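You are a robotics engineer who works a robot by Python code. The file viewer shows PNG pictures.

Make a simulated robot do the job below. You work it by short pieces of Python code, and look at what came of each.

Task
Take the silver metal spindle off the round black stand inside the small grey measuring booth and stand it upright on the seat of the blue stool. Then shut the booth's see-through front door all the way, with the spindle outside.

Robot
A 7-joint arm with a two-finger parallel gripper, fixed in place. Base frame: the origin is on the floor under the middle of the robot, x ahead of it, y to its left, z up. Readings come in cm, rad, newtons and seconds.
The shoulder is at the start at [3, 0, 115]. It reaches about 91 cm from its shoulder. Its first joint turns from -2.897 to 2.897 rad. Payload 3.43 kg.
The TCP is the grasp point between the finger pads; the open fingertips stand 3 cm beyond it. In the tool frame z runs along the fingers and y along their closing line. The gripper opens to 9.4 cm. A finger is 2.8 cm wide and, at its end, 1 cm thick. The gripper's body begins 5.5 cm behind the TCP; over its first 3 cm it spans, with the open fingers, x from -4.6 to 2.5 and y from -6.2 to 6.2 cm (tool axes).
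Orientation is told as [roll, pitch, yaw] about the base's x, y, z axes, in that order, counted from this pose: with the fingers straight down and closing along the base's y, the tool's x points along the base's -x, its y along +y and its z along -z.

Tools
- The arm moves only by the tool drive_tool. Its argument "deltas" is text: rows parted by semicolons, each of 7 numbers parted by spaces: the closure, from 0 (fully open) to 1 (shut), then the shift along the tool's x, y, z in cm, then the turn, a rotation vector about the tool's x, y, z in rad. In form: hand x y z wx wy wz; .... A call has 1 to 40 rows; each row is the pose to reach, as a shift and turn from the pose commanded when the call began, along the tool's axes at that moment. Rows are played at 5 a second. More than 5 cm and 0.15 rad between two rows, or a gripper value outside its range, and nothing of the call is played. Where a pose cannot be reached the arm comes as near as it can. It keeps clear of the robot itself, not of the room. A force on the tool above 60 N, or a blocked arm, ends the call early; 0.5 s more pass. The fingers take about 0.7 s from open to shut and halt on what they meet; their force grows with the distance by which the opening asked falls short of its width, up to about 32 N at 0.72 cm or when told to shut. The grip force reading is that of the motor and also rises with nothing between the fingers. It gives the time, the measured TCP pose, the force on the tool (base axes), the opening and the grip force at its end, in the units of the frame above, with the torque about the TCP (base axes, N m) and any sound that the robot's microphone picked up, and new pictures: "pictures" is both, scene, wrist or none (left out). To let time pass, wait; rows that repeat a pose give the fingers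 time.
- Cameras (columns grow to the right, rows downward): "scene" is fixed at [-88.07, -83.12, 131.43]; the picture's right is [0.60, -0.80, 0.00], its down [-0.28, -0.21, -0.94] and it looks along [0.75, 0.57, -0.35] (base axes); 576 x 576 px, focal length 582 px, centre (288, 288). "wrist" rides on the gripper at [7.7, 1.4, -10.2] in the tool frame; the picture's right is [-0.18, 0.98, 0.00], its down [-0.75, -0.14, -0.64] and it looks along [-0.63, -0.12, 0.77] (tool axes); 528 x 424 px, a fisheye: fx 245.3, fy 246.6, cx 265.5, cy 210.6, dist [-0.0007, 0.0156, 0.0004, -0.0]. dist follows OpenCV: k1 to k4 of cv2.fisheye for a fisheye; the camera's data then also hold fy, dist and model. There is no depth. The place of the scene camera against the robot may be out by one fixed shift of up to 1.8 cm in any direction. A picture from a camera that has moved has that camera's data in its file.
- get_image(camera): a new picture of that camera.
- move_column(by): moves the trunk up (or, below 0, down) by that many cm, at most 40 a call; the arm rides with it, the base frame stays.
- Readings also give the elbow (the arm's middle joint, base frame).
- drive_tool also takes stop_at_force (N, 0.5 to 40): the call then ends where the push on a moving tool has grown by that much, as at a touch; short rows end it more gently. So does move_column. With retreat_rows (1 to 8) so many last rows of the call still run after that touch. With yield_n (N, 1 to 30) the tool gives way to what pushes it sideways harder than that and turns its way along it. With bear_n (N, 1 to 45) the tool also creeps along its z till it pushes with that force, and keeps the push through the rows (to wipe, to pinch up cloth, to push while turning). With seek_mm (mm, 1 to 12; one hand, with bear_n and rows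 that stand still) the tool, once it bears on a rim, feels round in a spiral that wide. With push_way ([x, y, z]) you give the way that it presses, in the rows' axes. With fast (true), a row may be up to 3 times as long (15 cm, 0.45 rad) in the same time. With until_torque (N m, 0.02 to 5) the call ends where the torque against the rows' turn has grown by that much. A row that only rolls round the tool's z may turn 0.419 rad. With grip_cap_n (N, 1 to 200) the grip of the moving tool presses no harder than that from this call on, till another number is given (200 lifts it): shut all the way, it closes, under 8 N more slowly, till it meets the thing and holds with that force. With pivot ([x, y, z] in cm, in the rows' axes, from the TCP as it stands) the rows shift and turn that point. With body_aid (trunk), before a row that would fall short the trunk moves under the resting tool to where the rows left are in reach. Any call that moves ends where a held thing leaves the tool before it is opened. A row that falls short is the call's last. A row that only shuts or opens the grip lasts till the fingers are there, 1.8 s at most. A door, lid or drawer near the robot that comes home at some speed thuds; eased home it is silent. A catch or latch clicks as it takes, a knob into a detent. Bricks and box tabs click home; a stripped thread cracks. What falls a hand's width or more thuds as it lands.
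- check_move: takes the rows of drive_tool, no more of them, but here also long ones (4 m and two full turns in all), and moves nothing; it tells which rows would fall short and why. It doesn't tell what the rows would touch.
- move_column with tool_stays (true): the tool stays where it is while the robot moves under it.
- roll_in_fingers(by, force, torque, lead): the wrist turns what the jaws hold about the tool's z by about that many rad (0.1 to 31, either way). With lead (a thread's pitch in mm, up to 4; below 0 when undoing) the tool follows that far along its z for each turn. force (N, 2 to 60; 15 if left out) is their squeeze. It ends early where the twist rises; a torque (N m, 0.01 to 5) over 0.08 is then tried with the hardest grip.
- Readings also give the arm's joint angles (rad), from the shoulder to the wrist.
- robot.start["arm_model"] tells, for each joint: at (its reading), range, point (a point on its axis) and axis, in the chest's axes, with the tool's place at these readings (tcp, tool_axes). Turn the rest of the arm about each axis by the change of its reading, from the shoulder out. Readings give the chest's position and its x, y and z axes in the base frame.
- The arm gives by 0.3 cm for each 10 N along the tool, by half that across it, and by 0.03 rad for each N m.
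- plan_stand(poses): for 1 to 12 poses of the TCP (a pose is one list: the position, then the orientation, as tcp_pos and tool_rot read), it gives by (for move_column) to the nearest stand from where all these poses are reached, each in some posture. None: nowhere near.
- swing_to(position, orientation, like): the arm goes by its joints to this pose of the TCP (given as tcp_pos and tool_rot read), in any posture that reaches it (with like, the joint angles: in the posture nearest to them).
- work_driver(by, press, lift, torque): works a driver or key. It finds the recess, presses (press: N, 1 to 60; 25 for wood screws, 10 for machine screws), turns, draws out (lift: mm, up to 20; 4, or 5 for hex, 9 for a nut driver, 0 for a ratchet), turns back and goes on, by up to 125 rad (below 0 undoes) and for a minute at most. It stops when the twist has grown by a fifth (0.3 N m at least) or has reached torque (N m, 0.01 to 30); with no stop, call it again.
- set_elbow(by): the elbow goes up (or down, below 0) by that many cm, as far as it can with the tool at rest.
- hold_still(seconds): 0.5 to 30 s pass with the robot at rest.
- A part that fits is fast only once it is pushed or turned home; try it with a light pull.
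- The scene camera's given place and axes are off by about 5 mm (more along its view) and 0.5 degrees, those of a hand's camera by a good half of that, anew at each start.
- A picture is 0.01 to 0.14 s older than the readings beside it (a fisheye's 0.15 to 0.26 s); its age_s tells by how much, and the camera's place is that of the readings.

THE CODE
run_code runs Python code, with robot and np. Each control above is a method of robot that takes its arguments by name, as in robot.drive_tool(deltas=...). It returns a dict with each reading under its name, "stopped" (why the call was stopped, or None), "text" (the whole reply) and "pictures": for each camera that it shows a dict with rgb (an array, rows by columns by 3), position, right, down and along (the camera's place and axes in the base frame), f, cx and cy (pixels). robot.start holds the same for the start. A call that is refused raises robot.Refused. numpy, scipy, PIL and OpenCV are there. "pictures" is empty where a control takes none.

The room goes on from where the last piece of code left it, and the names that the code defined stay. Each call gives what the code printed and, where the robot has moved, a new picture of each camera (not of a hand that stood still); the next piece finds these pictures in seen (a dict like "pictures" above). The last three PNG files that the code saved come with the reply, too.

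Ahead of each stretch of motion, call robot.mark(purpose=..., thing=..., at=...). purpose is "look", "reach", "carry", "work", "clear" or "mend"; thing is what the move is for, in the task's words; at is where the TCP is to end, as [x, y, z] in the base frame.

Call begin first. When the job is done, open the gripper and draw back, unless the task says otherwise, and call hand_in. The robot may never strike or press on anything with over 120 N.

Request:
begin()

```text
The code runs in /workdir/runs/start0.
t: 0.0
tcp_pos: [35.42, 17.98, 114.51]
tool_rot: [0.0, 0.0, 0.0]
contact_force: [-0.5, 0.0, 0.2]
wrist_torque: [-0.01, -0.02, 0.01]
opening: 9.43
grasp_force: 0.0
joint angles: [-0.33, 0.094, 0.185, 2.079, -0.021, 0.972, 0.525]
elbow: [9.75, 2.88, 150.74]
trunk travel left (down, up): [-15.9, 43.1]
chest position: [0.01, -0.02, 114.95]
chest axes: [[1.0, 0.0, -0.0001], [0.0, 1.0, -0.0001], [0.0001, 0.0001, 1.0]]
at 0 s; pictures: scene, wrist
```

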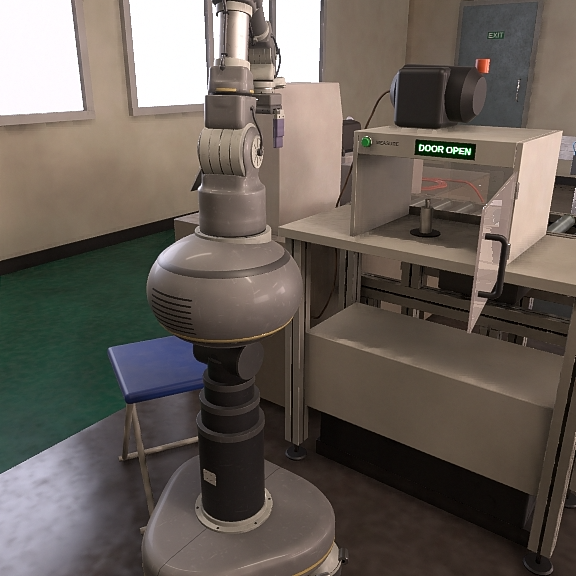

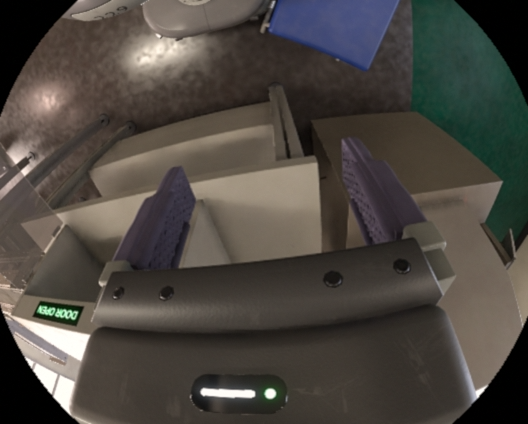

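```python
from PIL import Image
import cv2
s=robot.start
for k,v in s.items():
    if k not in('pictures','text'): print(k,v)
for c,p in s['pictures'].items():
    print(c,{k:v for k,v in p.items() if k!='rgb'})
sc0=s['pictures']['scene']; wr0=s['pictures']['wrist']
def crop(p,box,z,name):
    im=Image.fromarray(p['rgb'] if isinstance(p,dict) else p).crop(box)
    im=im.resize((im.width*z,im.height*z),Image.BICUBIC); im.save(name)
crop(sc0,(330,100,576,346),4,'a.png')
crop(sc0,(80,300,326,546),4,'b.png')
crop(wr0,(0,0,528,424),2,'c.png')
```

```text
stopped None
t 0.0
tcp_pos [35.42, 17.98, 114.51]
tool_rot [0.0, 0.0, 0.0]
contact_force [-0.5, 0.0, 0.2]
wrist_torque [-0.01, -0.02, 0.01]
opening 9.43
grasp_force 0.0
joint angles [-0.33, 0.094, 0.185, 2.079, -0.021, 0.972, 0.525]
elbow [9.75, 2.88, 150.74]
trunk travel left (down, up) [-15.9, 43.1]
chest position [0.01, -0.02, 114.95]
chest axes [[1.0, 0.0, -0.0001], [0.0, 1.0, -0.0001], [0.0001, 0.0001, 1.0]]
arm_model {'at': [-0.33022, 0.09338, 0.185, 2.07834, -0.02059, 0.97145, 0.52587], 'range': [[-2.86234, 2.86234], [-1.46608, 2.05949], [-2.56563, 2.56563], [0.03491, 2.56563], [-2.86234, 2.86234], [-2.00713, 2.00713], [-3.00197, 3.00197]], 'point': [[2.99, -0.01, -16.54], [2.98, -0.01, 0.02], [3.95, 0.32, 10.9], [9.44, 2.94, 35.92], [18.99, 8.39, 32.96], [35.31, 17.86, 20.07], [35.31, 17.86, 13.07]], 'axis': [[0.0001, 0.0001, -1.0], [-0.3242, 0.946, 0.0], [0.0881, 0.0302, 0.9957], [-0.4919, 0.8705, 0.0171], [0.7142, 0.4147, -0.5639], [-0.5021, 0.8648, 0.0001], [0.0001, 0.0002, -1.0]], 'slides': [False, False, False, False, False, False, False], 'tcp': [35.31, 17.87, -0.43], 'tool_axes': [[-1.0, -0.0001, -0.0001], [-0.0001, 1.0, 0.0002], [0.0001, 0.0002, -1.0]]}
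scene {'position': array([-88.07, -83.12, 131.43]), 'right': array([ 0.6034, -0.7974,  0.    ]), 'down': array([-0.2756, -0.2085, -0.9384]), 'along': array([ 0.7483,  0.5663, -0.3456]), 'f': 581.5, 'cx': 288.0, 'cy': 288.0, 'age_s': 0.029}
wrist {'position': array([ 27.72,  19.42, 124.83]), 'right': array([1.837e-01, 9.830e-01, 4.000e-04]), 'down': array([ 0.7529, -0.1409,  0.6429]), 'along': array([ 0.632 , -0.1179, -0.7659]), 'f': 245.3, 'cx': 265.5, 'cy': 210.6, 'fy': 246.6, 'dist': array([-0.0007,  0.0156,  0.0004, -0.    ]), 'model': 'fisheye', 'age_s': 0.196}
at 0 s; pictures: a.png, b.png, c.png
```

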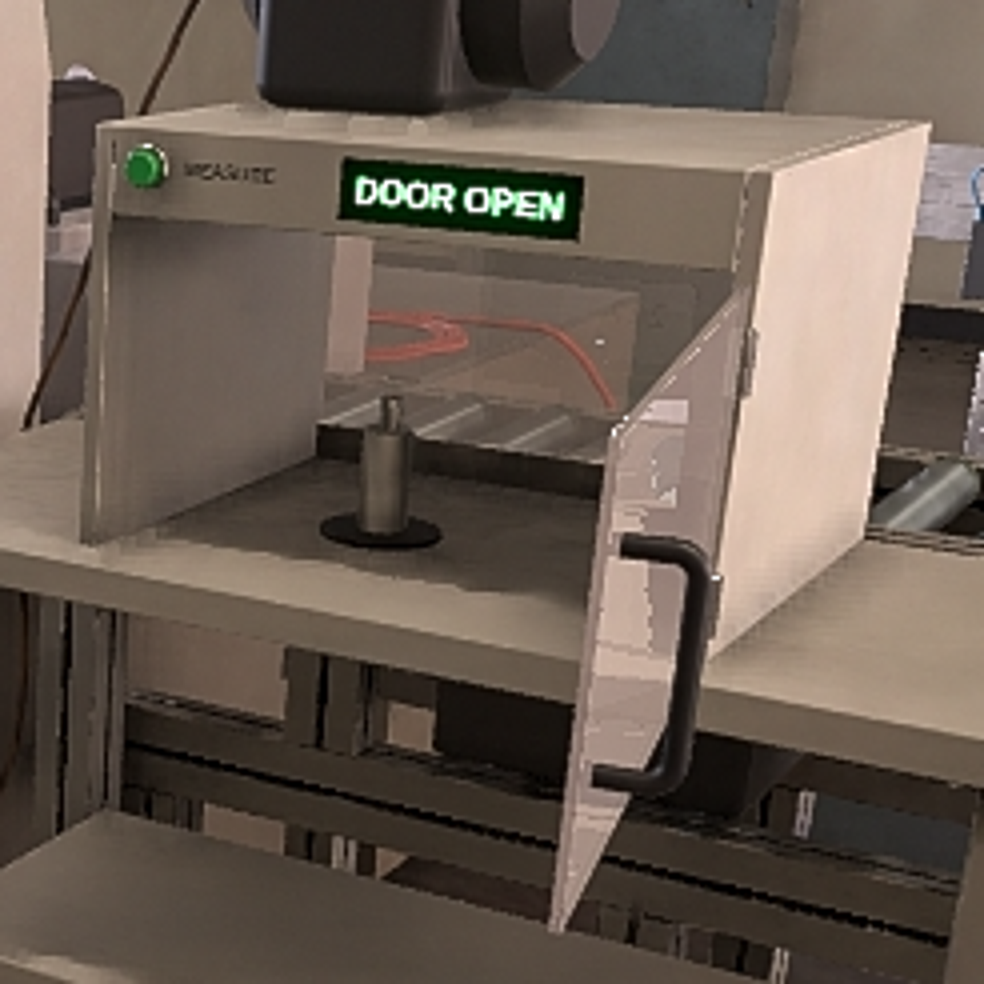

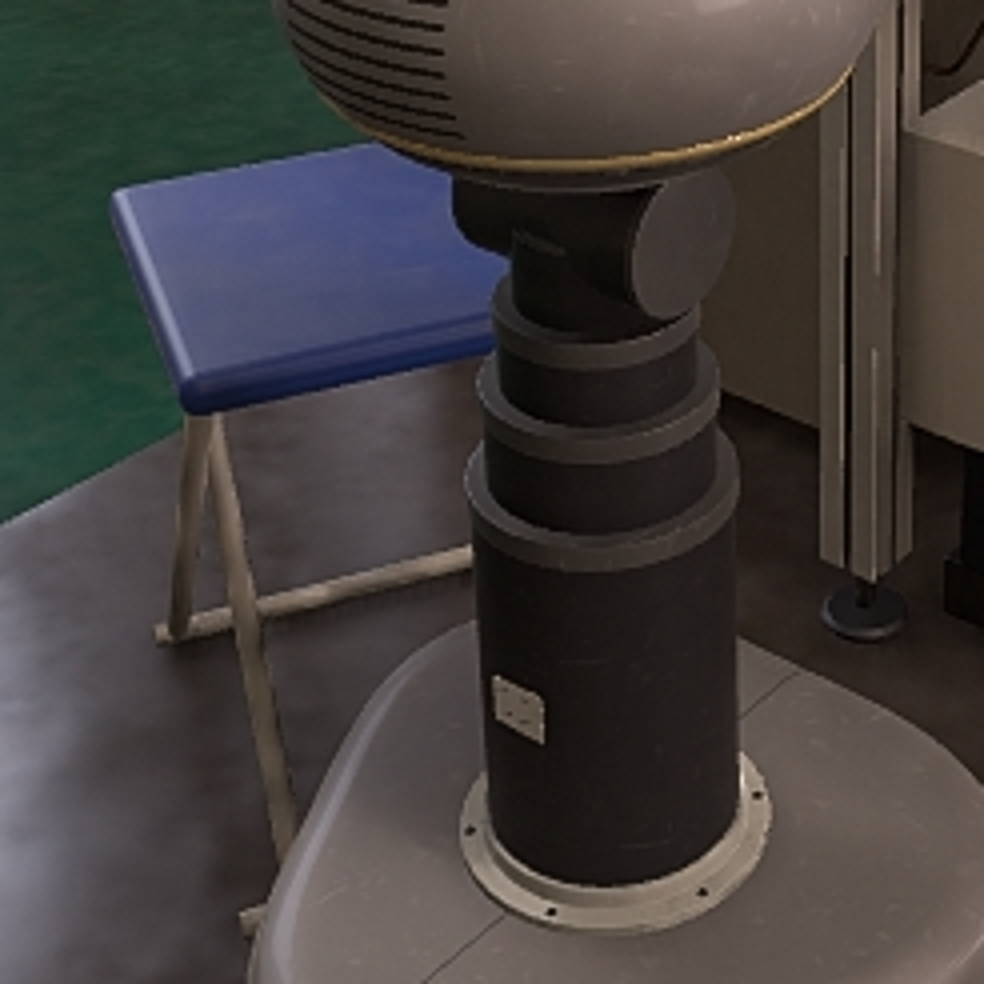

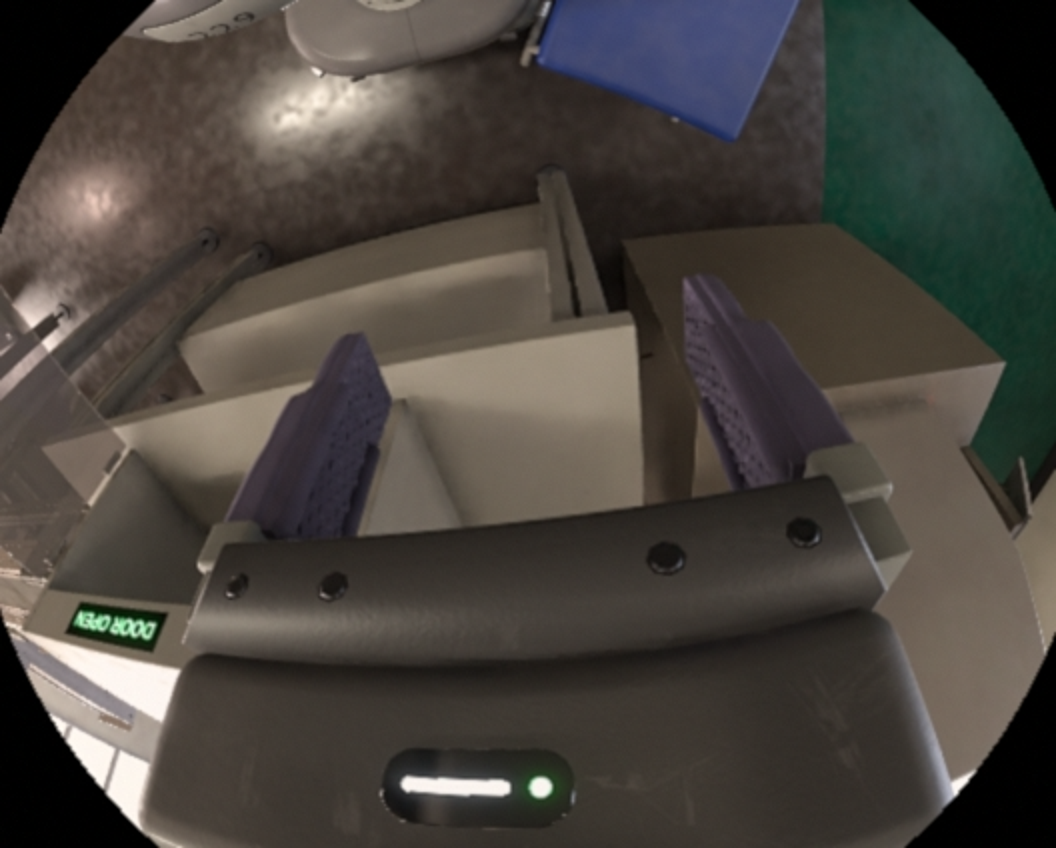

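```python
from scipy.spatial.transform import Rotation as Rot
np.set_printoptions(precision=2,suppress=True)
def ray(p,u,v):
    if p.get('model')=='fisheye':
        x=(u-p['cx'])/p['f']; y=(v-p['cy'])/p['fy']
        td=np.hypot(x,y); t=td; k=p['dist']
        for _ in range(30):
            t=td/(1+k[0]*t**2+k[1]*t**4+k[2]*t**6+k[3]*t**8)
        d=np.array([np.sin(t)*x/max(td,1e-9),np.sin(t)*y/max(td,1e-9),np.cos(t)])
    else:
        d=np.array([(u-p['cx'])/p['f'],(v-p['cy'])/p['f'],1.])
    w=d[0]*np.array(p['right'])+d[1]*np.array(p['down'])+d[2]*np.array(p['along'])
    return np.array(p['position'],float),w/np.linalg.norm(w)
def proj(p,X):
    d=np.array(X,float)-p['position']
    x,y,z=d@p['right'],d@p['down'],d@p['along']
    if p.get('model')=='fisheye':
        r=np.hypot(x,y); t=np.arctan2(r,z); k=p['dist']
        td=t*(1+k[0]*t**2+k[1]*t**4+k[2]*t**6+k[3]*t**8)
        return np.array([p['cx']+p['f']*td*x/r,p['cy']+p['fy']*td*y/r])
    return np.array([p['cx']+p['f']*x/z,p['cy']+p['f']*y/z])
def tri(*obs):
    A=np.zeros((3,3));b=np.zeros(3);rs=[]
    for p,u,v in obs:
        o,d=ray(p,u,v);M=np.eye(3)-np.outer(d,d);A+=M;b+=M@o;rs.append((o,M))
    X=np.linalg.solve(A,b)
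    return X,np.array([np.linalg.norm(M@(X-o)) for o,M in rs])
def onz(p,u,v,z):
    o,d=ray(p,u,v);return o+d*(z-o[2])/d[2]
def onx(p,u,v,x):
    o,d=ray(p,u,v);return o+d*(x-o[0])/d[0]
print('table corner',tri((sc0,278.5,226),(wr0,316.5,161.5)))
print('booth L bottom',tri((sc0,350.3,235.3),(wr0,202.5,200)))
print('foot',tri((sc0,296,452),(wr0,275.5,88)))
print('disp TL',tri((sc0,330+341/4,100+157/4),(wr0,155/2,651/2)))
print('disp BL',tri((sc0,330+338/4,100+219/4),(wr0,168/2,613/2)))
print('disp TR',tri((sc0,330+584/4,100+176/4),(wr0,66/2,634/2)))
print('disp BR',tri((sc0,330+578/4,100+241/4),(wr0,80/2,603/2)))
print('foot2',tri((sc0,537,563),(wr0,207/2,240/2)))
crop(sc0,(260,190,380,310),8,'a.png')
crop(wr0,(0,130,130,360),5,'b.png')
crop(sc0,(170,0,330,200),5,'c.png')
```

```text
table corner (array([49.22, 24.45, 87.52]), array([0.01, 0.01]))
booth L bottom (array([53.99,  1.74, 87.14]), array([0.15, 0.15]))
foot (array([52.6 , 19.7 ,  5.02]), array([0.05, 0.05]))
disp TL (array([ 54.27, -16.37, 115.12]), array([0.51, 0.51]))
disp BL (array([ 54.13, -16.54, 111.37]), array([0.37, 0.37]))
disp TR (array([ 54.48, -32.31, 115.1 ]), array([0.37, 0.37]))
disp BR (array([ 54.38, -32.41, 111.32]), array([0.3, 0.3]))
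foot2 (array([ 40.68, -65.77,  17.38]), array([1.78, 1.78]))
at 0 s; pictures: a.png, b.png, c.png
```

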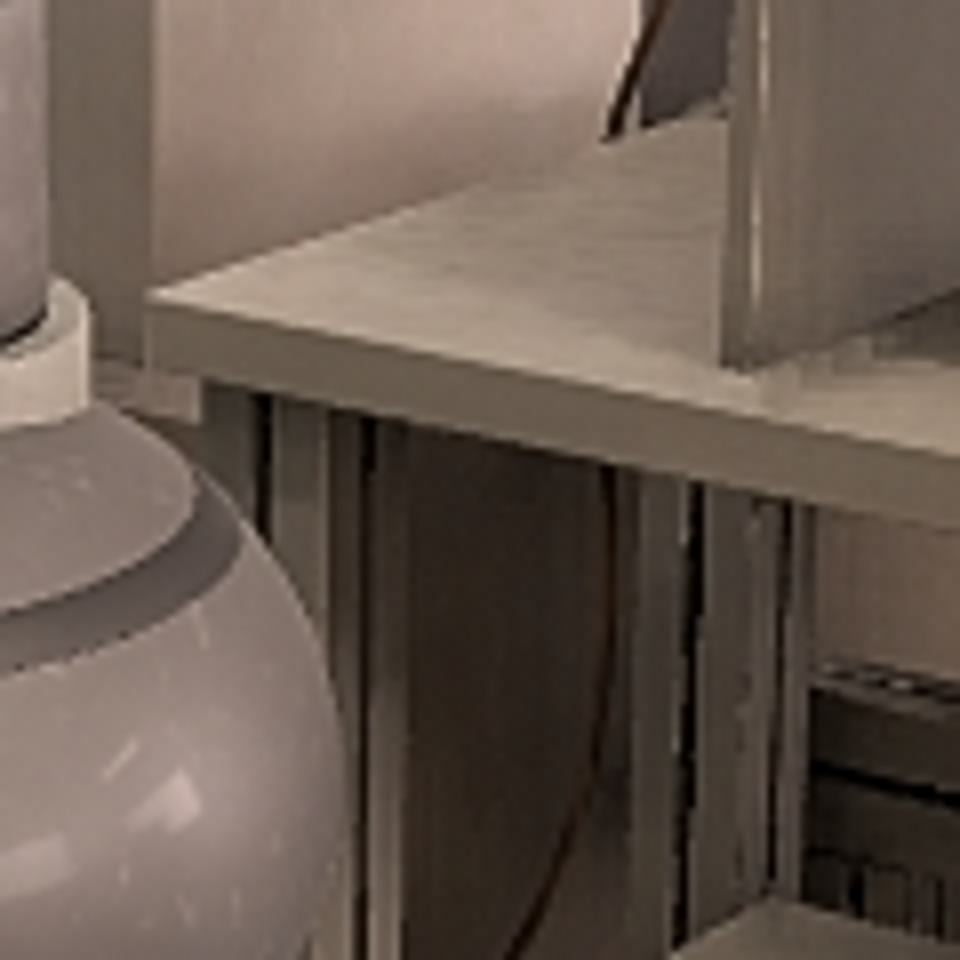

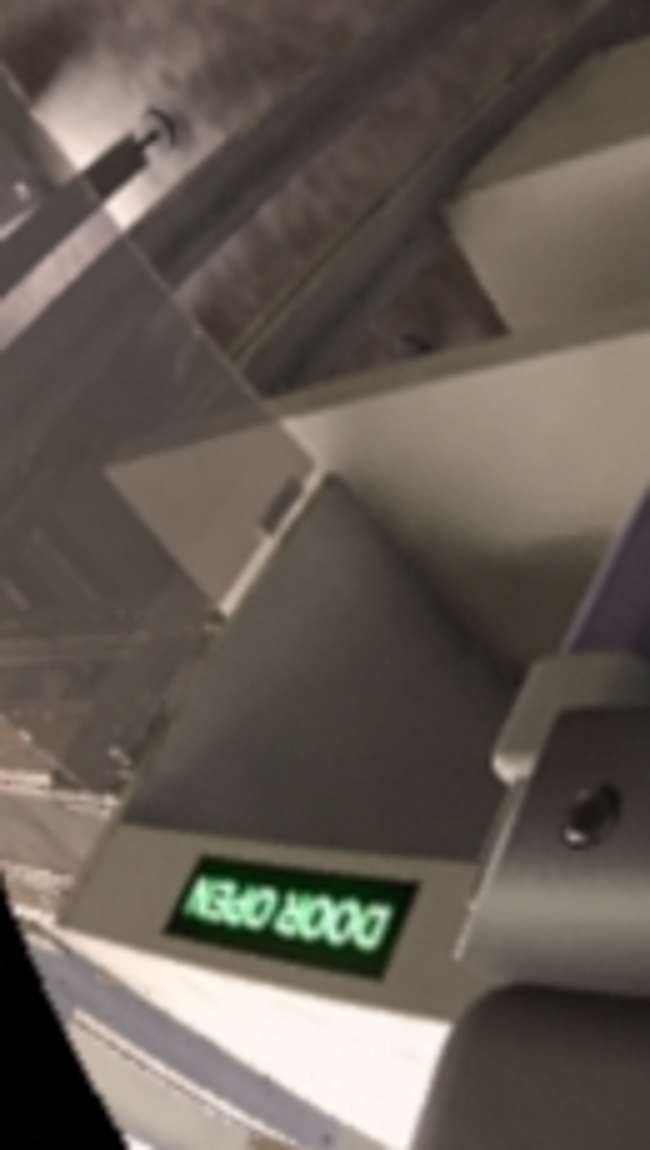

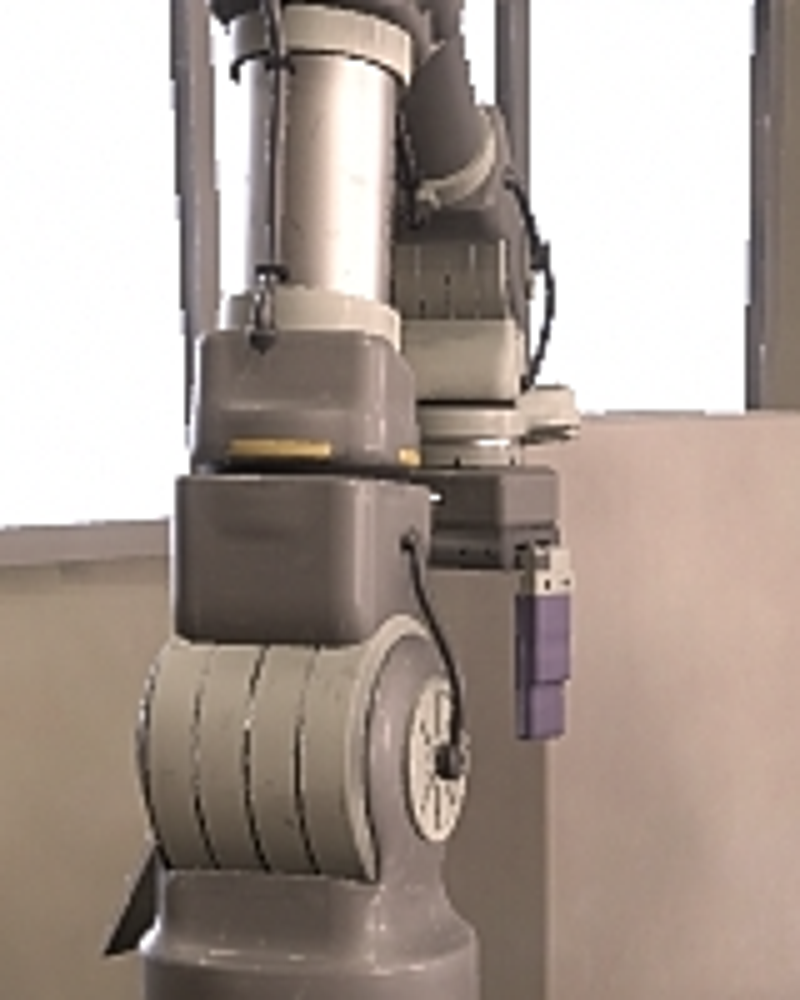

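```python
A=lambda u,v:(330+u/4,100+v/4)
B=lambda u,v:(80+u/4,300+v/4)
zt=87.2
print('stand centre',onz(sc0,*A(382,530),zt+0.4),'L',onz(sc0,*A(320,527),zt+0.4),'R',onz(sc0,*A(442,535),zt+0.4))
c=onz(sc0,*A(382,530),zt+0.4)
for n,uv in dict(top=(392,398),shoulder=(388,432),bl=(360,525),br=(406,528)).items(): print(n,onx(sc0,*A(*uv),c[0]))
for n,uv in dict(TL=(98,126),TR=(770,173),openTL=(112,217),openTR=(733,270),BR=(710,660),button=(147,165),hinge1=(750,360),hinge2=(716,600)).items(): print(n,onx(sc0,*A(*uv),54.2))
print('backR',onz(sc0,*A(866,536),zt), 'backL in',onz(sc0,*A(316,455),zt))
print('door free bottom',onz(sc0,*A(556,933),zt+0.6),'free top',onz(sc0,*A(616,432),109.3))
for z in (42,44,45,46,48,50):
    print(z,'scene',onz(sc0,*B(115,192),z),onz(sc0,*B(188,385),z),'wrist',onz(wr0,538/2,62/2,z),onz(wr0,735/2,139/2,z))
print('finger tip',proj(sc0,[35.42,17.98-5.2,111.51]),(170+540/5,740/5))
print('base',proj(sc0,[0,0,0]))
crop(sc0,(400,185,450,245),16,'a.png')
crop(sc0,(455,160,545,340),6,'b.png')
```

```text
stand centre [ 68.96 -15.05  87.6 ] L [ 67.   -11.02  87.6 ] R [ 70.27 -19.15  87.6 ]
top [ 68.96 -14.96  97.39]
shoulder [ 68.96 -14.88  94.89]
bl [ 68.96 -13.29  87.7 ]
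br [ 68.96 -16.89  88.04]
TL [ 54.2    1.66 116.58]
TR [ 54.2  -43.32 116.4 ]
openTL [ 54.2    0.26 110.55]
openTR [ 54.2  -41.96 110.74]
BR [ 54.2  -43.69  86.96]
button [ 54.2   -2.31 114.23]
hinge1 [ 54.2  -43.63 105.61]
hinge2 [ 54.2  -43.56  90.81]
backR [ 90.27 -43.56  87.2 ] backL in [90.01  0.53 87.2 ]
door free bottom [  7.26 -51.66  87.8 ] free top [ 13.08 -49.78 109.3 ]
42 scene [19.84 76.69 42.  ] [ 3.02 45.5  42.  ] wrist [25.71 20.92 42.  ] [41.83 51.68 42.  ]
44 scene [17.43 73.11 44.  ] [ 0.98 42.62 44.  ] wrist [25.76 20.88 44.  ] [41.49 50.91 44.  ]
45 scene [16.22 71.33 45.  ] [-0.04 41.18 45.  ] wrist [25.78 20.86 45.  ] [41.32 50.52 45.  ]
46 scene [15.02 69.54 46.  ] [-1.06 39.74 46.  ] wrist [25.81 20.84 46.  ] [41.15 50.13 46.  ]
48 scene [12.6  65.96 48.  ] [-3.09 36.87 48.  ] wrist [25.85 20.81 48.  ] [40.81 49.35 48.  ]
50 scene [10.19 62.39 50.  ] [-5.13 33.99 50.  ] wrist [25.9  20.77 50.  ] [40.47 48.57 50.  ]
finger tip [280.59 154.22] (278.0, 148.0)
base [239.77 588.05]
at 0 s; pictures: a.png, b.png
```

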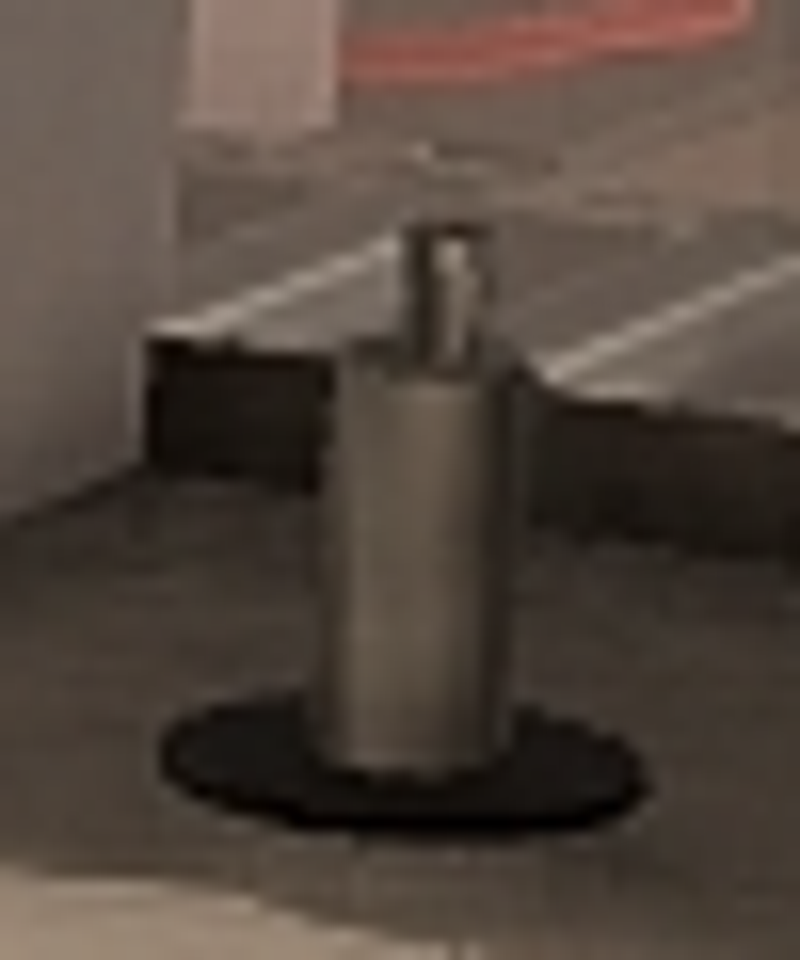

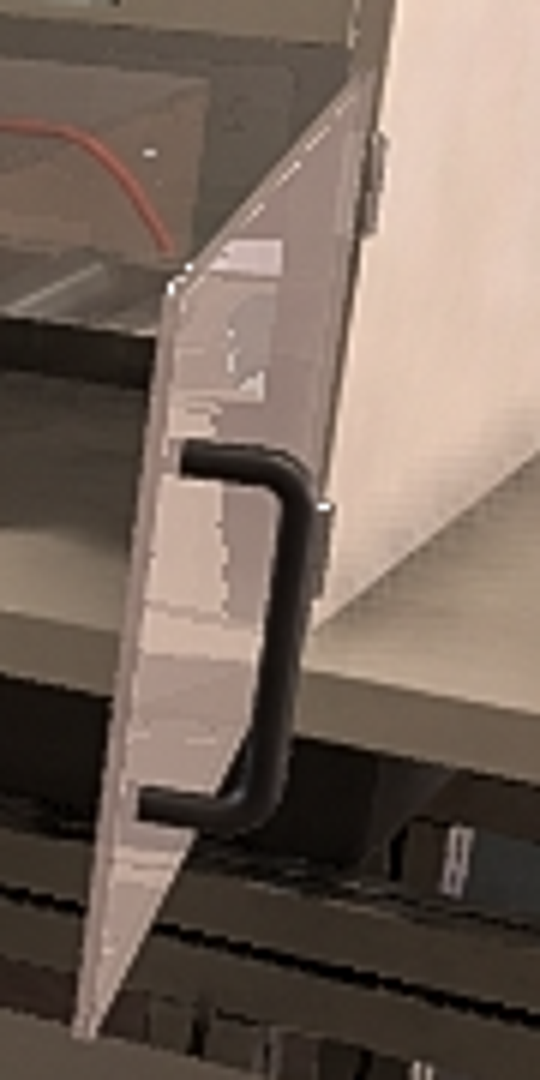

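```python
from scipy.optimize import least_squares
am=s['arm_model']; q0=np.array(am['at']); PT=np.array(am['point']); AX=np.array(am['axis']); RG=np.array(am['range'])
R0=np.diag([-1.,1,-1])
def Rtool(rpy): return Rot.from_euler('xyz',rpy).as_matrix()@R0
def rpy_of(R): return Rot.from_matrix(R@R0.T).as_euler('xyz')
def fk(q,h):
    R=np.eye(3);t=np.zeros(3);pts=[]
    for i in range(7):
        pts.append(R@PT[i]+t+[0,0,h])
        Ri=Rot.from_rotvec(AX[i]/np.linalg.norm(AX[i])*(q[i]-q0[i])).as_matrix()
        t=t+R@(PT[i]-Ri@PT[i]);R=R@Ri
    return R@np.array(am['tcp'])+t+[0,0,h],R@np.array(am['tool_axes']).T,np.array(pts)
def ik(p,R,h,qi,w=0.3):
    def f(q):
        a,b,_=fk(q,h)
        return np.r_[a-p,30*Rot.from_matrix(b@R.T).as_rotvec(),w*(q-qi)]
    r=least_squares(f,np.clip(qi,RG[:,0]+1e-3,RG[:,1]-1e-3),bounds=(RG[:,0],RG[:,1]))
    return r.x,np.linalg.norm(r.fun[:6])
for h in (115,107,100):
    q,e=ik(np.array([69,-15,91.5]),Rtool([0,-np.radians(60),0]),h,np.array([0.3,0.8,0,1.5,0,-0.3,0]))
    print(h,q,e,fk(q,h)[2][[3,5]].round(1).tolist())
for yaw in (0,30,60,90,120,150):
    q,e=ik(np.array([19,45,51]),Rtool([0,-np.radians(60),np.radians(yaw)]),100,np.array([-1.2,1.6,0,1.5,0,-1.5,0]))
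    print(yaw,q,round(e,2),fk(q,100)[2][[3,5]].round(1).tolist())
    print(robot.plan_stand(poses=[[69,-15,91.5,0,-1.047,0],[19,45,51,0,-1.047,float(np.radians(yaw))]])['text'])
```

```text
115 [ 0.42  1.03  0.16  1.68 -0.39 -0.6   0.04] 0.003707432631623778 [[33.5, -12.9, 130.5], [51.2, -15.0, 101.8]]
107 [ 0.47  0.86  0.23  1.74 -0.41 -0.47  0.05] 0.004563663738917771 [[30.1, -12.8, 128.0], [51.2, -15.0, 101.8]]
100 [ 0.55  0.73  0.34  1.75 -0.41 -0.33  0.05] 0.006494173261143208 [[26.6, -13.1, 124.8], [51.2, -15.0, 101.8]]
0 [-1.09  1.82  0.68  1.35  1.   -1.64 -0.31] 0.0 [[16.9, 31.7, 88.1], [1.2, 45.0, 61.3]]
by: -10.0
30 [-1.15  1.68  0.39  1.65  0.69 -1.44 -0.2 ] 0.0 [[16.3, 33.2, 92.4], [3.6, 36.1, 61.3]]
by: -10.0
60 [-1.21  1.62  0.1   1.8   0.19 -1.35 -0.05] 0.0 [[15.4, 33.9, 94.4], [10.1, 29.6, 61.3]]
by: -10.0
90 [-1.24  1.63 -0.17  1.78 -0.37 -1.35  0.08] 0.0 [[15.2, 34.0, 94.2], [19.0, 27.2, 61.3]]
by: -10.0
120 [-1.32  1.71 -0.47  1.57 -0.81 -1.48  0.23] 0.0 [[13.4, 34.0, 91.5], [27.9, 29.6, 61.3]]
by: -10.0
150 [-1.37  1.87 -0.75  1.23 -1.07 -1.69  0.33] 0.01 [[12.4, 32.8, 86.8], [34.4, 36.1, 61.3]]
by: -10.0
at 0 s; pictures: scene, wrist
```

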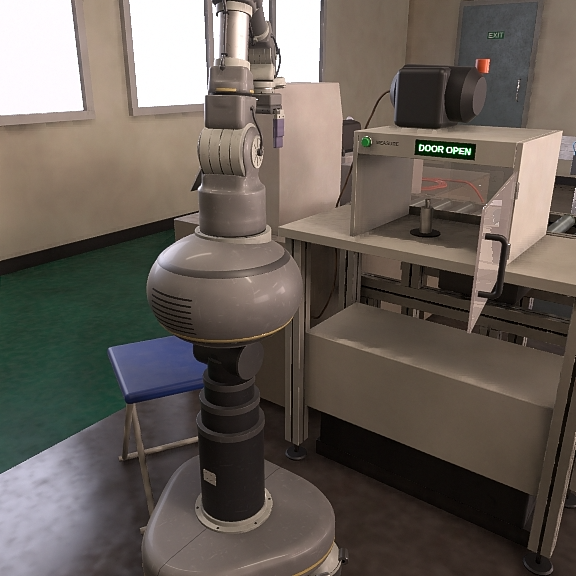

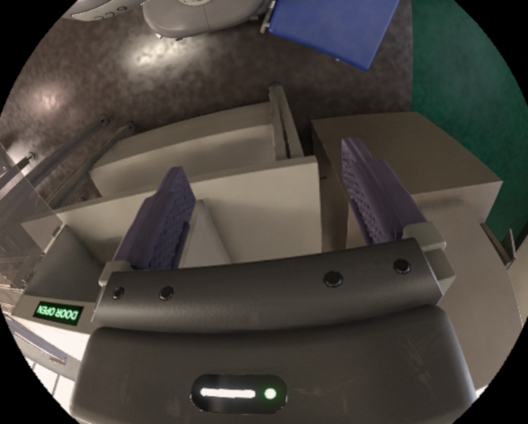

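```python
from scipy.interpolate import CubicSpline, PchipInterpolator
state={'r':s}
def cur():
    r=state['r'];return np.array(r['tcp_pos'],float),Rtool(r['tool_rot'])
def rows_of(poses,grip):
    p0,Rc=cur();out=[]
    g=np.broadcast_to(grip,(len(poses),))
    for (p,R),gi in zip(poses,g):
        d=Rc.T@(np.array(p)-p0);w=Rot.from_matrix(Rc.T@R).as_rotvec()
        out.append(' '.join(f'{x:.4f}' for x in [gi,*d,*w]))
    return '; '.join(out)
def ease(n,a=0.25,b=0.3):
    t=(np.arange(n)+0.5)/n
    v=np.minimum(1,np.minimum(t/a,(1-t)/b)); v=np.sin(v*np.pi/2)
    return np.cumsum(v)/v.sum()
def path(wps,n,a=0.25,b=0.3):
    r=state['r'];W=np.array([list(r['tcp_pos'])+list(r['tool_rot'])]+[list(w) for w in wps],float)
    d=np.r_[0,np.cumsum([np.hypot(np.linalg.norm(x[:3]),25*np.linalg.norm(x[3:])) for x in np.diff(W,axis=0)])]
    f=PchipInterpolator(d/d[-1],W)
    return [(x[:3],Rtool(x[3:])) for x in f(np.clip(ease(n,a,b),0,1))]
def steps(poses):
    P=[cur()]+list(poses)
    return max(np.linalg.norm(P[i+1][0]-P[i][0]) for i in range(len(poses))),max(Rot.from_matrix(P[i][1].T@P[i+1][1]).magnitude() for i in range(len(poses)))
def drive(poses,grip,**k):
    r=robot.drive_tool(deltas=rows_of(poses,grip),**k);state['r']=r;print(r['text']);return r
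robot.mark(purpose='reach',thing='silver metal spindle',at=[50,-11.2,94])
r=robot.move_column(by=-15);state['r']=r;print(r['text'])
wr1=robot.get_image(camera='wrist')['pictures']['wrist'];sc1=robot.get_image(camera='scene')['pictures']['scene'];st1=r
P=path([[40,-2,96.5,0,-0.65,-0.13],[50,-11.2,94,0,-1.047,-0.2]],15)
print(steps(P));c=robot.check_move(deltas=rows_of(P,0.15));print(c)
crop(wr1,(0,0,528,424),2,'a.png')
```

```text
t: 2.5
tcp_pos: [35.5, 17.9, 99.59]
tool_rot: [0.0, 0.0, 0.0]
contact_force: [0.0, 0.2, -0.3]
wrist_torque: [-0.02, 0.04, -0.02]
opening: 9.43
grasp_force: 0.1
joint angles: [-0.326, 0.094, 0.188, 2.077, -0.021, 0.972, 0.525]
elbow: [9.43, 2.84, 136.1]
trunk travel left (down, up): [-0.9, 58.1]
chest position: [0.06, 0.01, 99.98]
chest axes: [[1.0, 0.0, -0.0002], [0.0, 1.0, -0.0001], [0.0002, 0.0001, 1.0]]
(np.float64(2.960793602174101), 0.0913989989415742)
{'stopped': None, 'text': 'would fall short: row 10 (row 10: joint 4 at its end (1 is at the shoulder); short by 0.8 cm and 0.035 rad; another posture of the arm reaches the last pose; with body_aid the robot looks for a place from which the rows are in reach)', 'would fall short': 'row 10 (row 10: joint 4 at its end (1 is at the shoulder); short by 0.8 cm and 0.035 rad; another posture of the arm reaches the last pose; with body_aid the robot looks for a place from which the rows are in reach)', 'pictures': {}}
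at 2 s; pictures: scene, wrist, a.png
```

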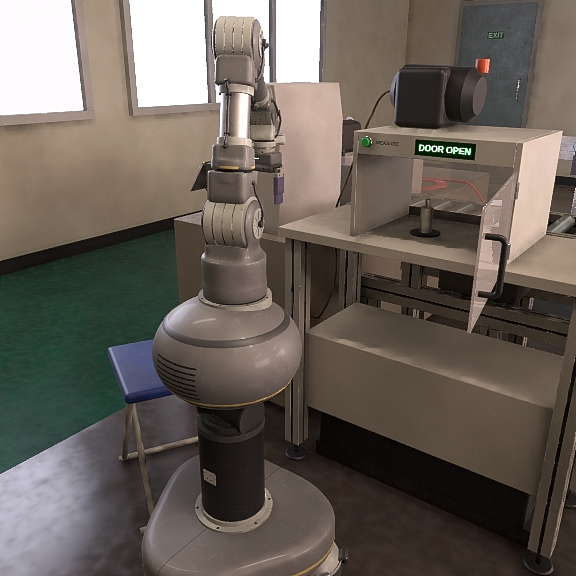

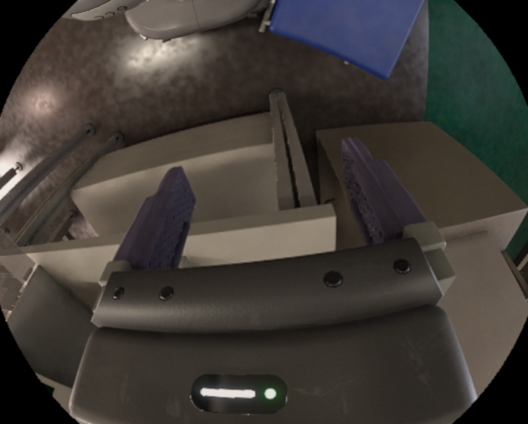

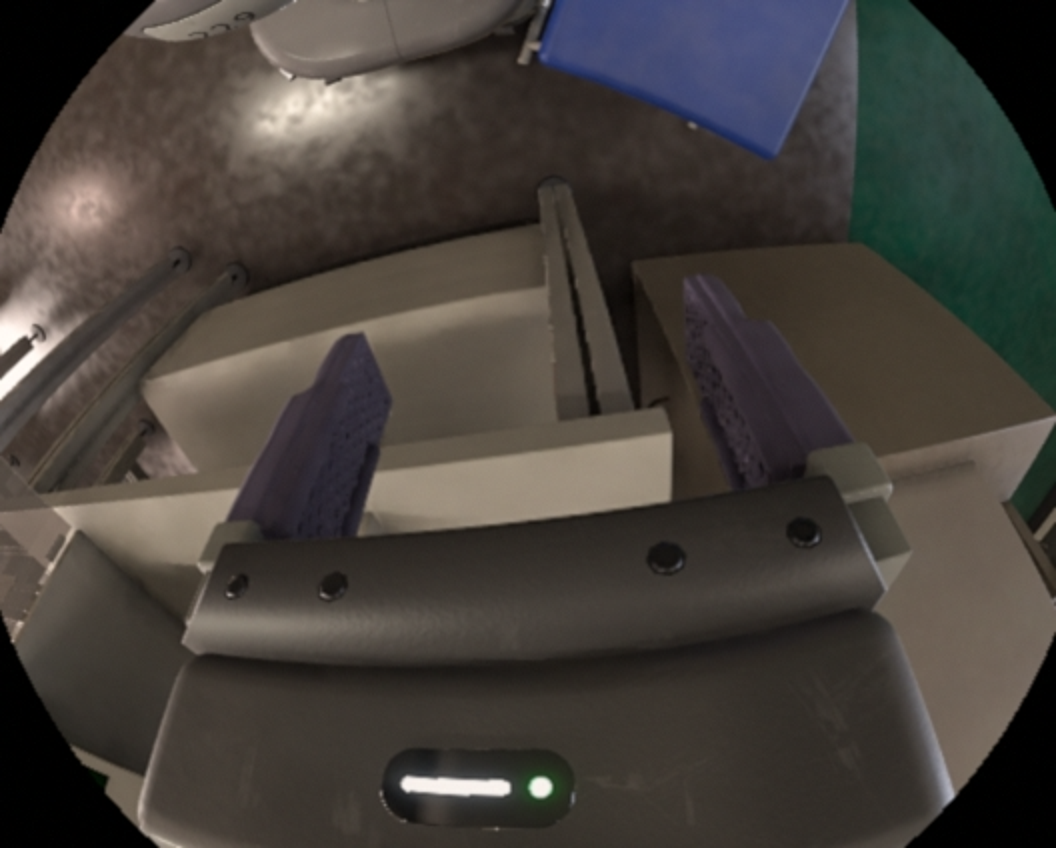

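```python
print('table corner',tri((wr0,316.5,161.5),(wr1,670/2,431/2)))
print('booth L',tri((wr0,202.5,200),(wr1,373/2,514/2)))
print('booth R in',tri((wr0,331/5,130+472/5),(wr1,80/2,530/2)))
print('stool c',tri((wr0,735/2,139/2),(wr1,773/2,157/2)))
P=path([[44,1,96.5,0,-0.6,-0.12],[51.5,-11.5,94,0,-1.047,-0.2]],15)
print(steps(P));c=robot.check_move(deltas=rows_of(P,0.15));print(c['text'])
for p,R in P: print(p,(p+3*R[:,2]).round(1),np.linalg.norm(p-20.5*R[:,2]-[3,0,100]).round(1))
```

```text
table corner (array([50.6 , 24.8 , 85.11]), array([0.02, 0.02]))
booth L (array([55.31,  1.02, 85.13]), array([0.12, 0.12]))
booth R in (array([ 55.25, -44.51,  84.98]), array([0.2, 0.2]))
stool c (array([41.96, 51.71, 41.81]), array([0.11, 0.11]))
(np.float64(2.8440612167047075), 0.08956325924465597)
every row is in reach
[35.74 17.38 99.5 ] [35.8 17.4 96.5] 41.8
[36.41 15.91 99.24] [36.6 15.9 96.2] 40.8
[37.43 13.75 98.86] [37.9 13.7 95.9] 39.3
[38.63 11.27 98.42] [39.3 11.2 95.5] 37.7
[39.87  8.8  97.96] [40.8  8.7 95.1] 36.2
[41.14  6.34 97.51] [42.3  6.2 94.8] 34.9
[42.43  3.88 97.05] [43.9  3.7 94.4] 33.7
[43.76  1.44 96.58] [45.4  1.2 94.1] 32.7
[45.11 -0.99 96.12] [47.  -1.2 93.8] 31.9
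[46.51 -3.41 95.64] [48.5 -3.7 93.5] 31.4
[47.95 -5.82 95.16] [50.2 -6.2 93.2] 31.3
[49.33 -8.07 94.71] [51.7 -8.5 92.9] 31.5
[50.48 -9.9  94.33] [ 52.9 -10.4  92.7] 31.9
[ 51.23 -11.09  94.09] [ 53.8 -11.6  92.5] 32.2
[ 51.5 -11.5  94. ] [ 54.  -12.   92.5] 32.4
at 2 s; pictures: scene, wrist
```

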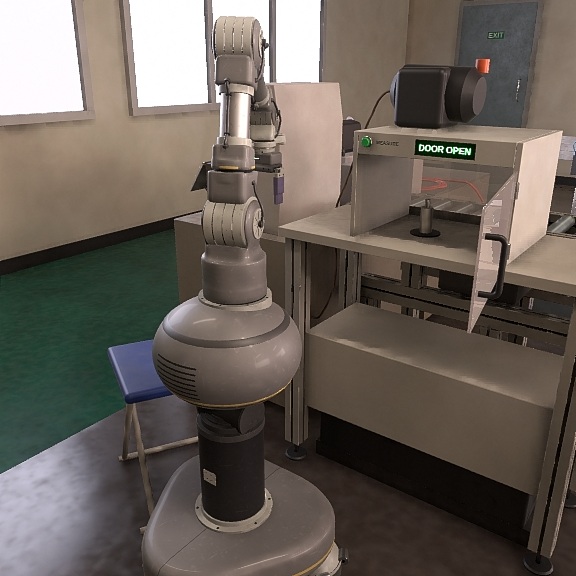

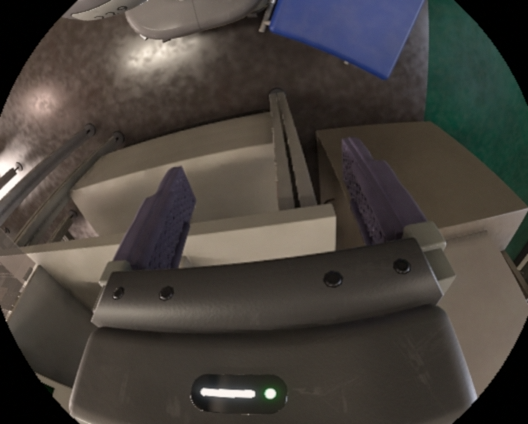

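```python
robot.mark(purpose='reach',thing='silver metal spindle',at=[52,-12.2,93])
P=path([[44,1,96,0,-0.6,-0.12],[52,-12.2,93,0,-1.047,-0.2]],15)
r=drive(P,0.15);st2=r
wr2=robot.get_image(camera='wrist')['pictures']['wrist'];sc2=robot.get_image(camera='scene')['pictures']['scene']
crop(wr2,(0,0,528,424),2,'a.png');crop(sc2,(250,90,450,290),5,'b.png')
```

```text
t: 7.0
tcp_pos: [52.11, -12.3, 92.75]
tool_rot: [0.0, -1.044, -0.195]
contact_force: [0.0, 0.6, -0.5]
wrist_torque: [-0.05, -0.01, -0.01]
opening: 8.0
grasp_force: 0.0
joint angles: [-0.637, 0.632, -1.066, 2.386, -0.517, -0.819, 0.799]
elbow: [23.53, 10.88, 128.41]
joints allow a turn about the tool's z of: [5.236, -5.061]
trunk travel left (down, up): [-0.9, 58.1]
chest position: [-0.0, 0.08, 99.99]
chest axes: [[1.0, 0.0, -0.0003], [0.0, 1.0, 0.0], [0.0003, 0.0, 1.0]]
at 7 s; pictures: scene, wrist, a.png, b.png
```

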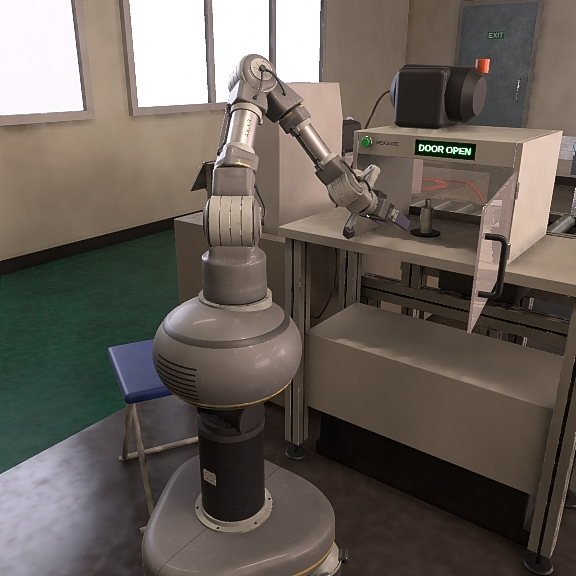

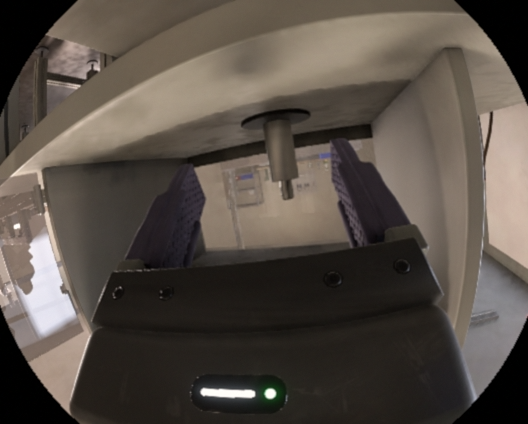

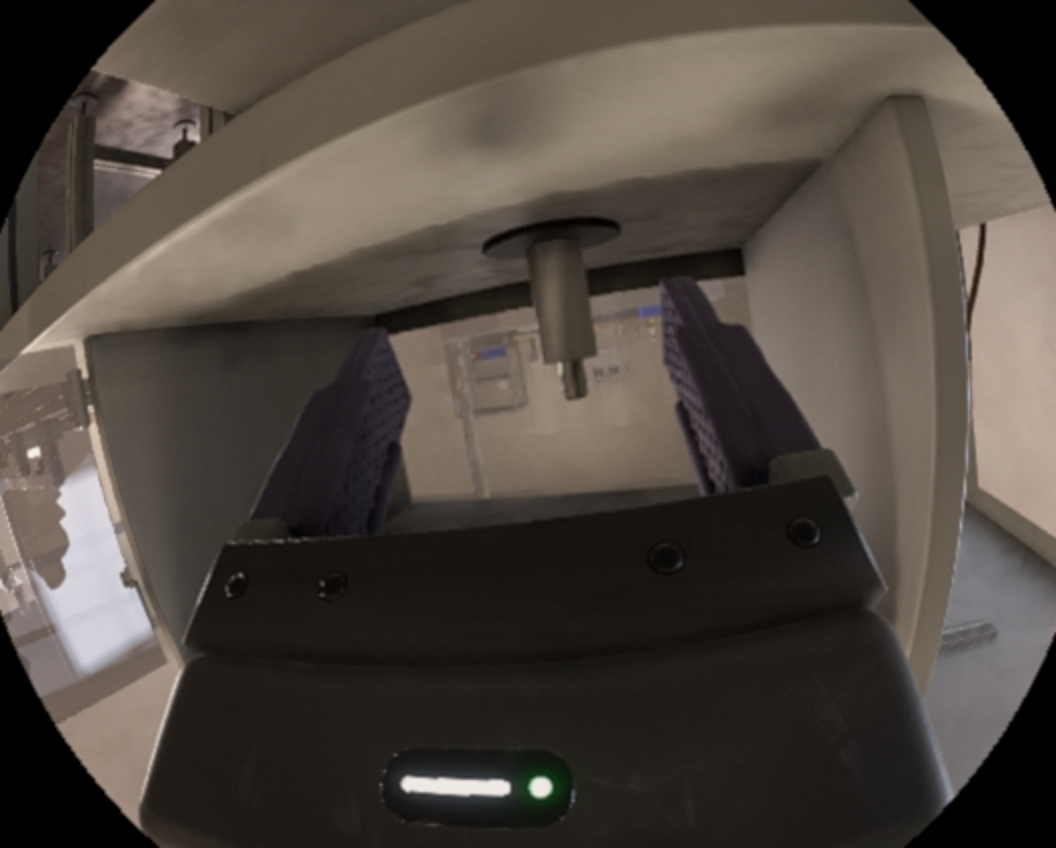

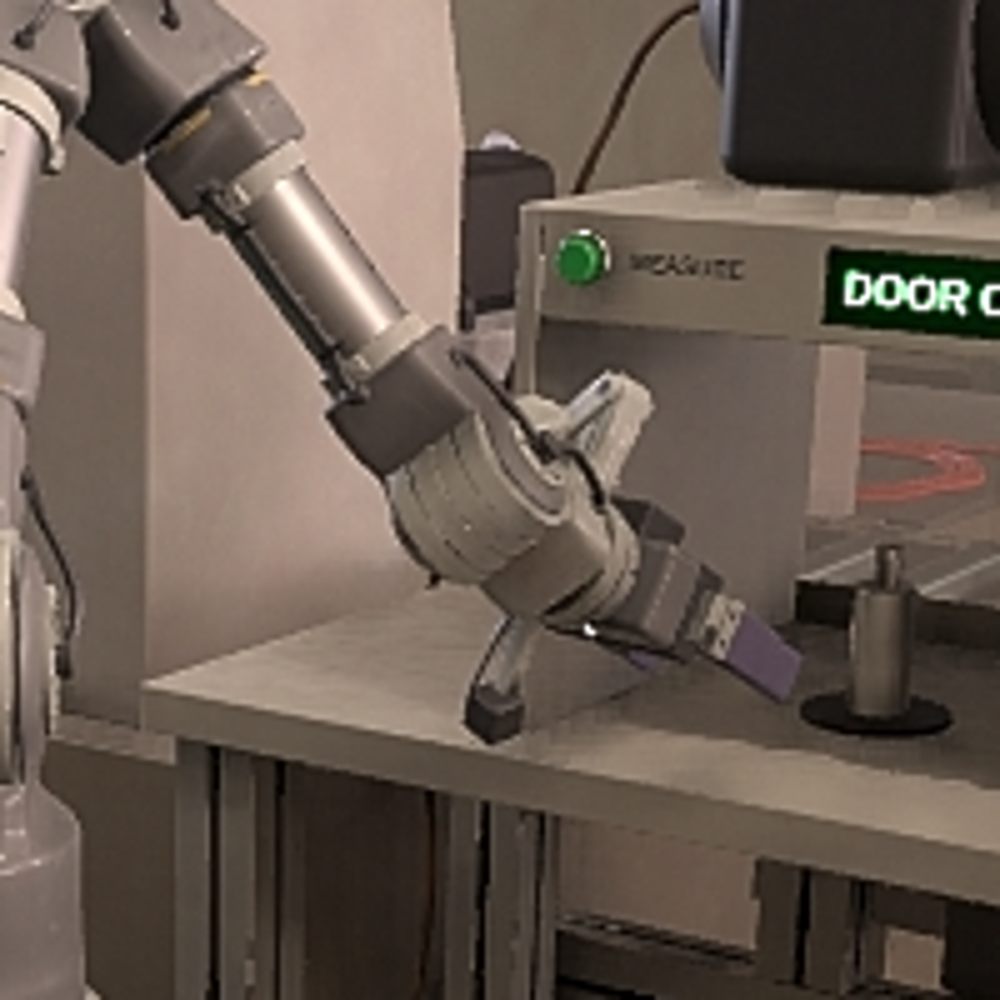

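```python
def avg(cam,n=4):
    ps=[robot.get_image(camera=cam)['pictures'][cam] for _ in range(n)]
    p=dict(ps[-1]);p['rgb']=np.mean([q['rgb'].astype(float) for q in ps],0).round().astype(np.uint8);return p
wr2=avg('wrist');sc2=avg('scene')
def tiles(items,name,half=12,z=12,cols=4,gain=True):
    T=[]
    for p,u,v in items:
        M=np.array([[1/z,0,u-half],[0,1/z,v-half]])
        t=cv2.warpAffine(p['rgb'],M,(2*half*z,2*half*z),flags=cv2.INTER_CUBIC|cv2.WARP_INVERSE_MAP).astype(float)
        if gain: t=(t-t.min())/(np.percentile(t,99.5)-t.min()+1e-6)*255
        t=np.ascontiguousarray(np.clip(t,0,255).astype(np.uint8));c=half*z
        cv2.drawMarker(t,(c,c),(255,0,0),cv2.MARKER_CROSS,14,1)
        cv2.putText(t,f'{u:.1f},{v:.1f}',(4,14),0,0.45,(0,255,0),1);t[-1]=255;t[:,-1]=255;T.append(t)
    while len(T)%cols:T.append(np.zeros_like(T[0]))
    Image.fromarray(np.vstack([np.hstack(T[i:i+cols]) for i in range(0,len(T),cols)])).save(name)
tiles([(sc0,278,226),(wr0,316,161),(wr1,334.5,215),(sc2,427.5,198.7),
       (sc0,350,235),(wr0,202,199.5),(wr1,186,256.5),(wr2,461,48),
       (wr0,65.7,224),(wr1,39.5,264.5),(wr2,44,167.5),(wr2,287.5,199),
       (sc2,408.5,213.5),(wr2,371.5,123.5),(sc2,425,232),(wr2,275.5,119)],'a.png')
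crop(wr2,(225,95,335,215),8,'b.png')
crop(sc2,(320,150,450,250),8,'c.png')
print(wr2['position'],proj(sc2,wr2['position']))
```

```text
[40.   -8.37 91.5 ] [355.62 236.68]
at 7 s; pictures: a.png, b.png, c.png
```

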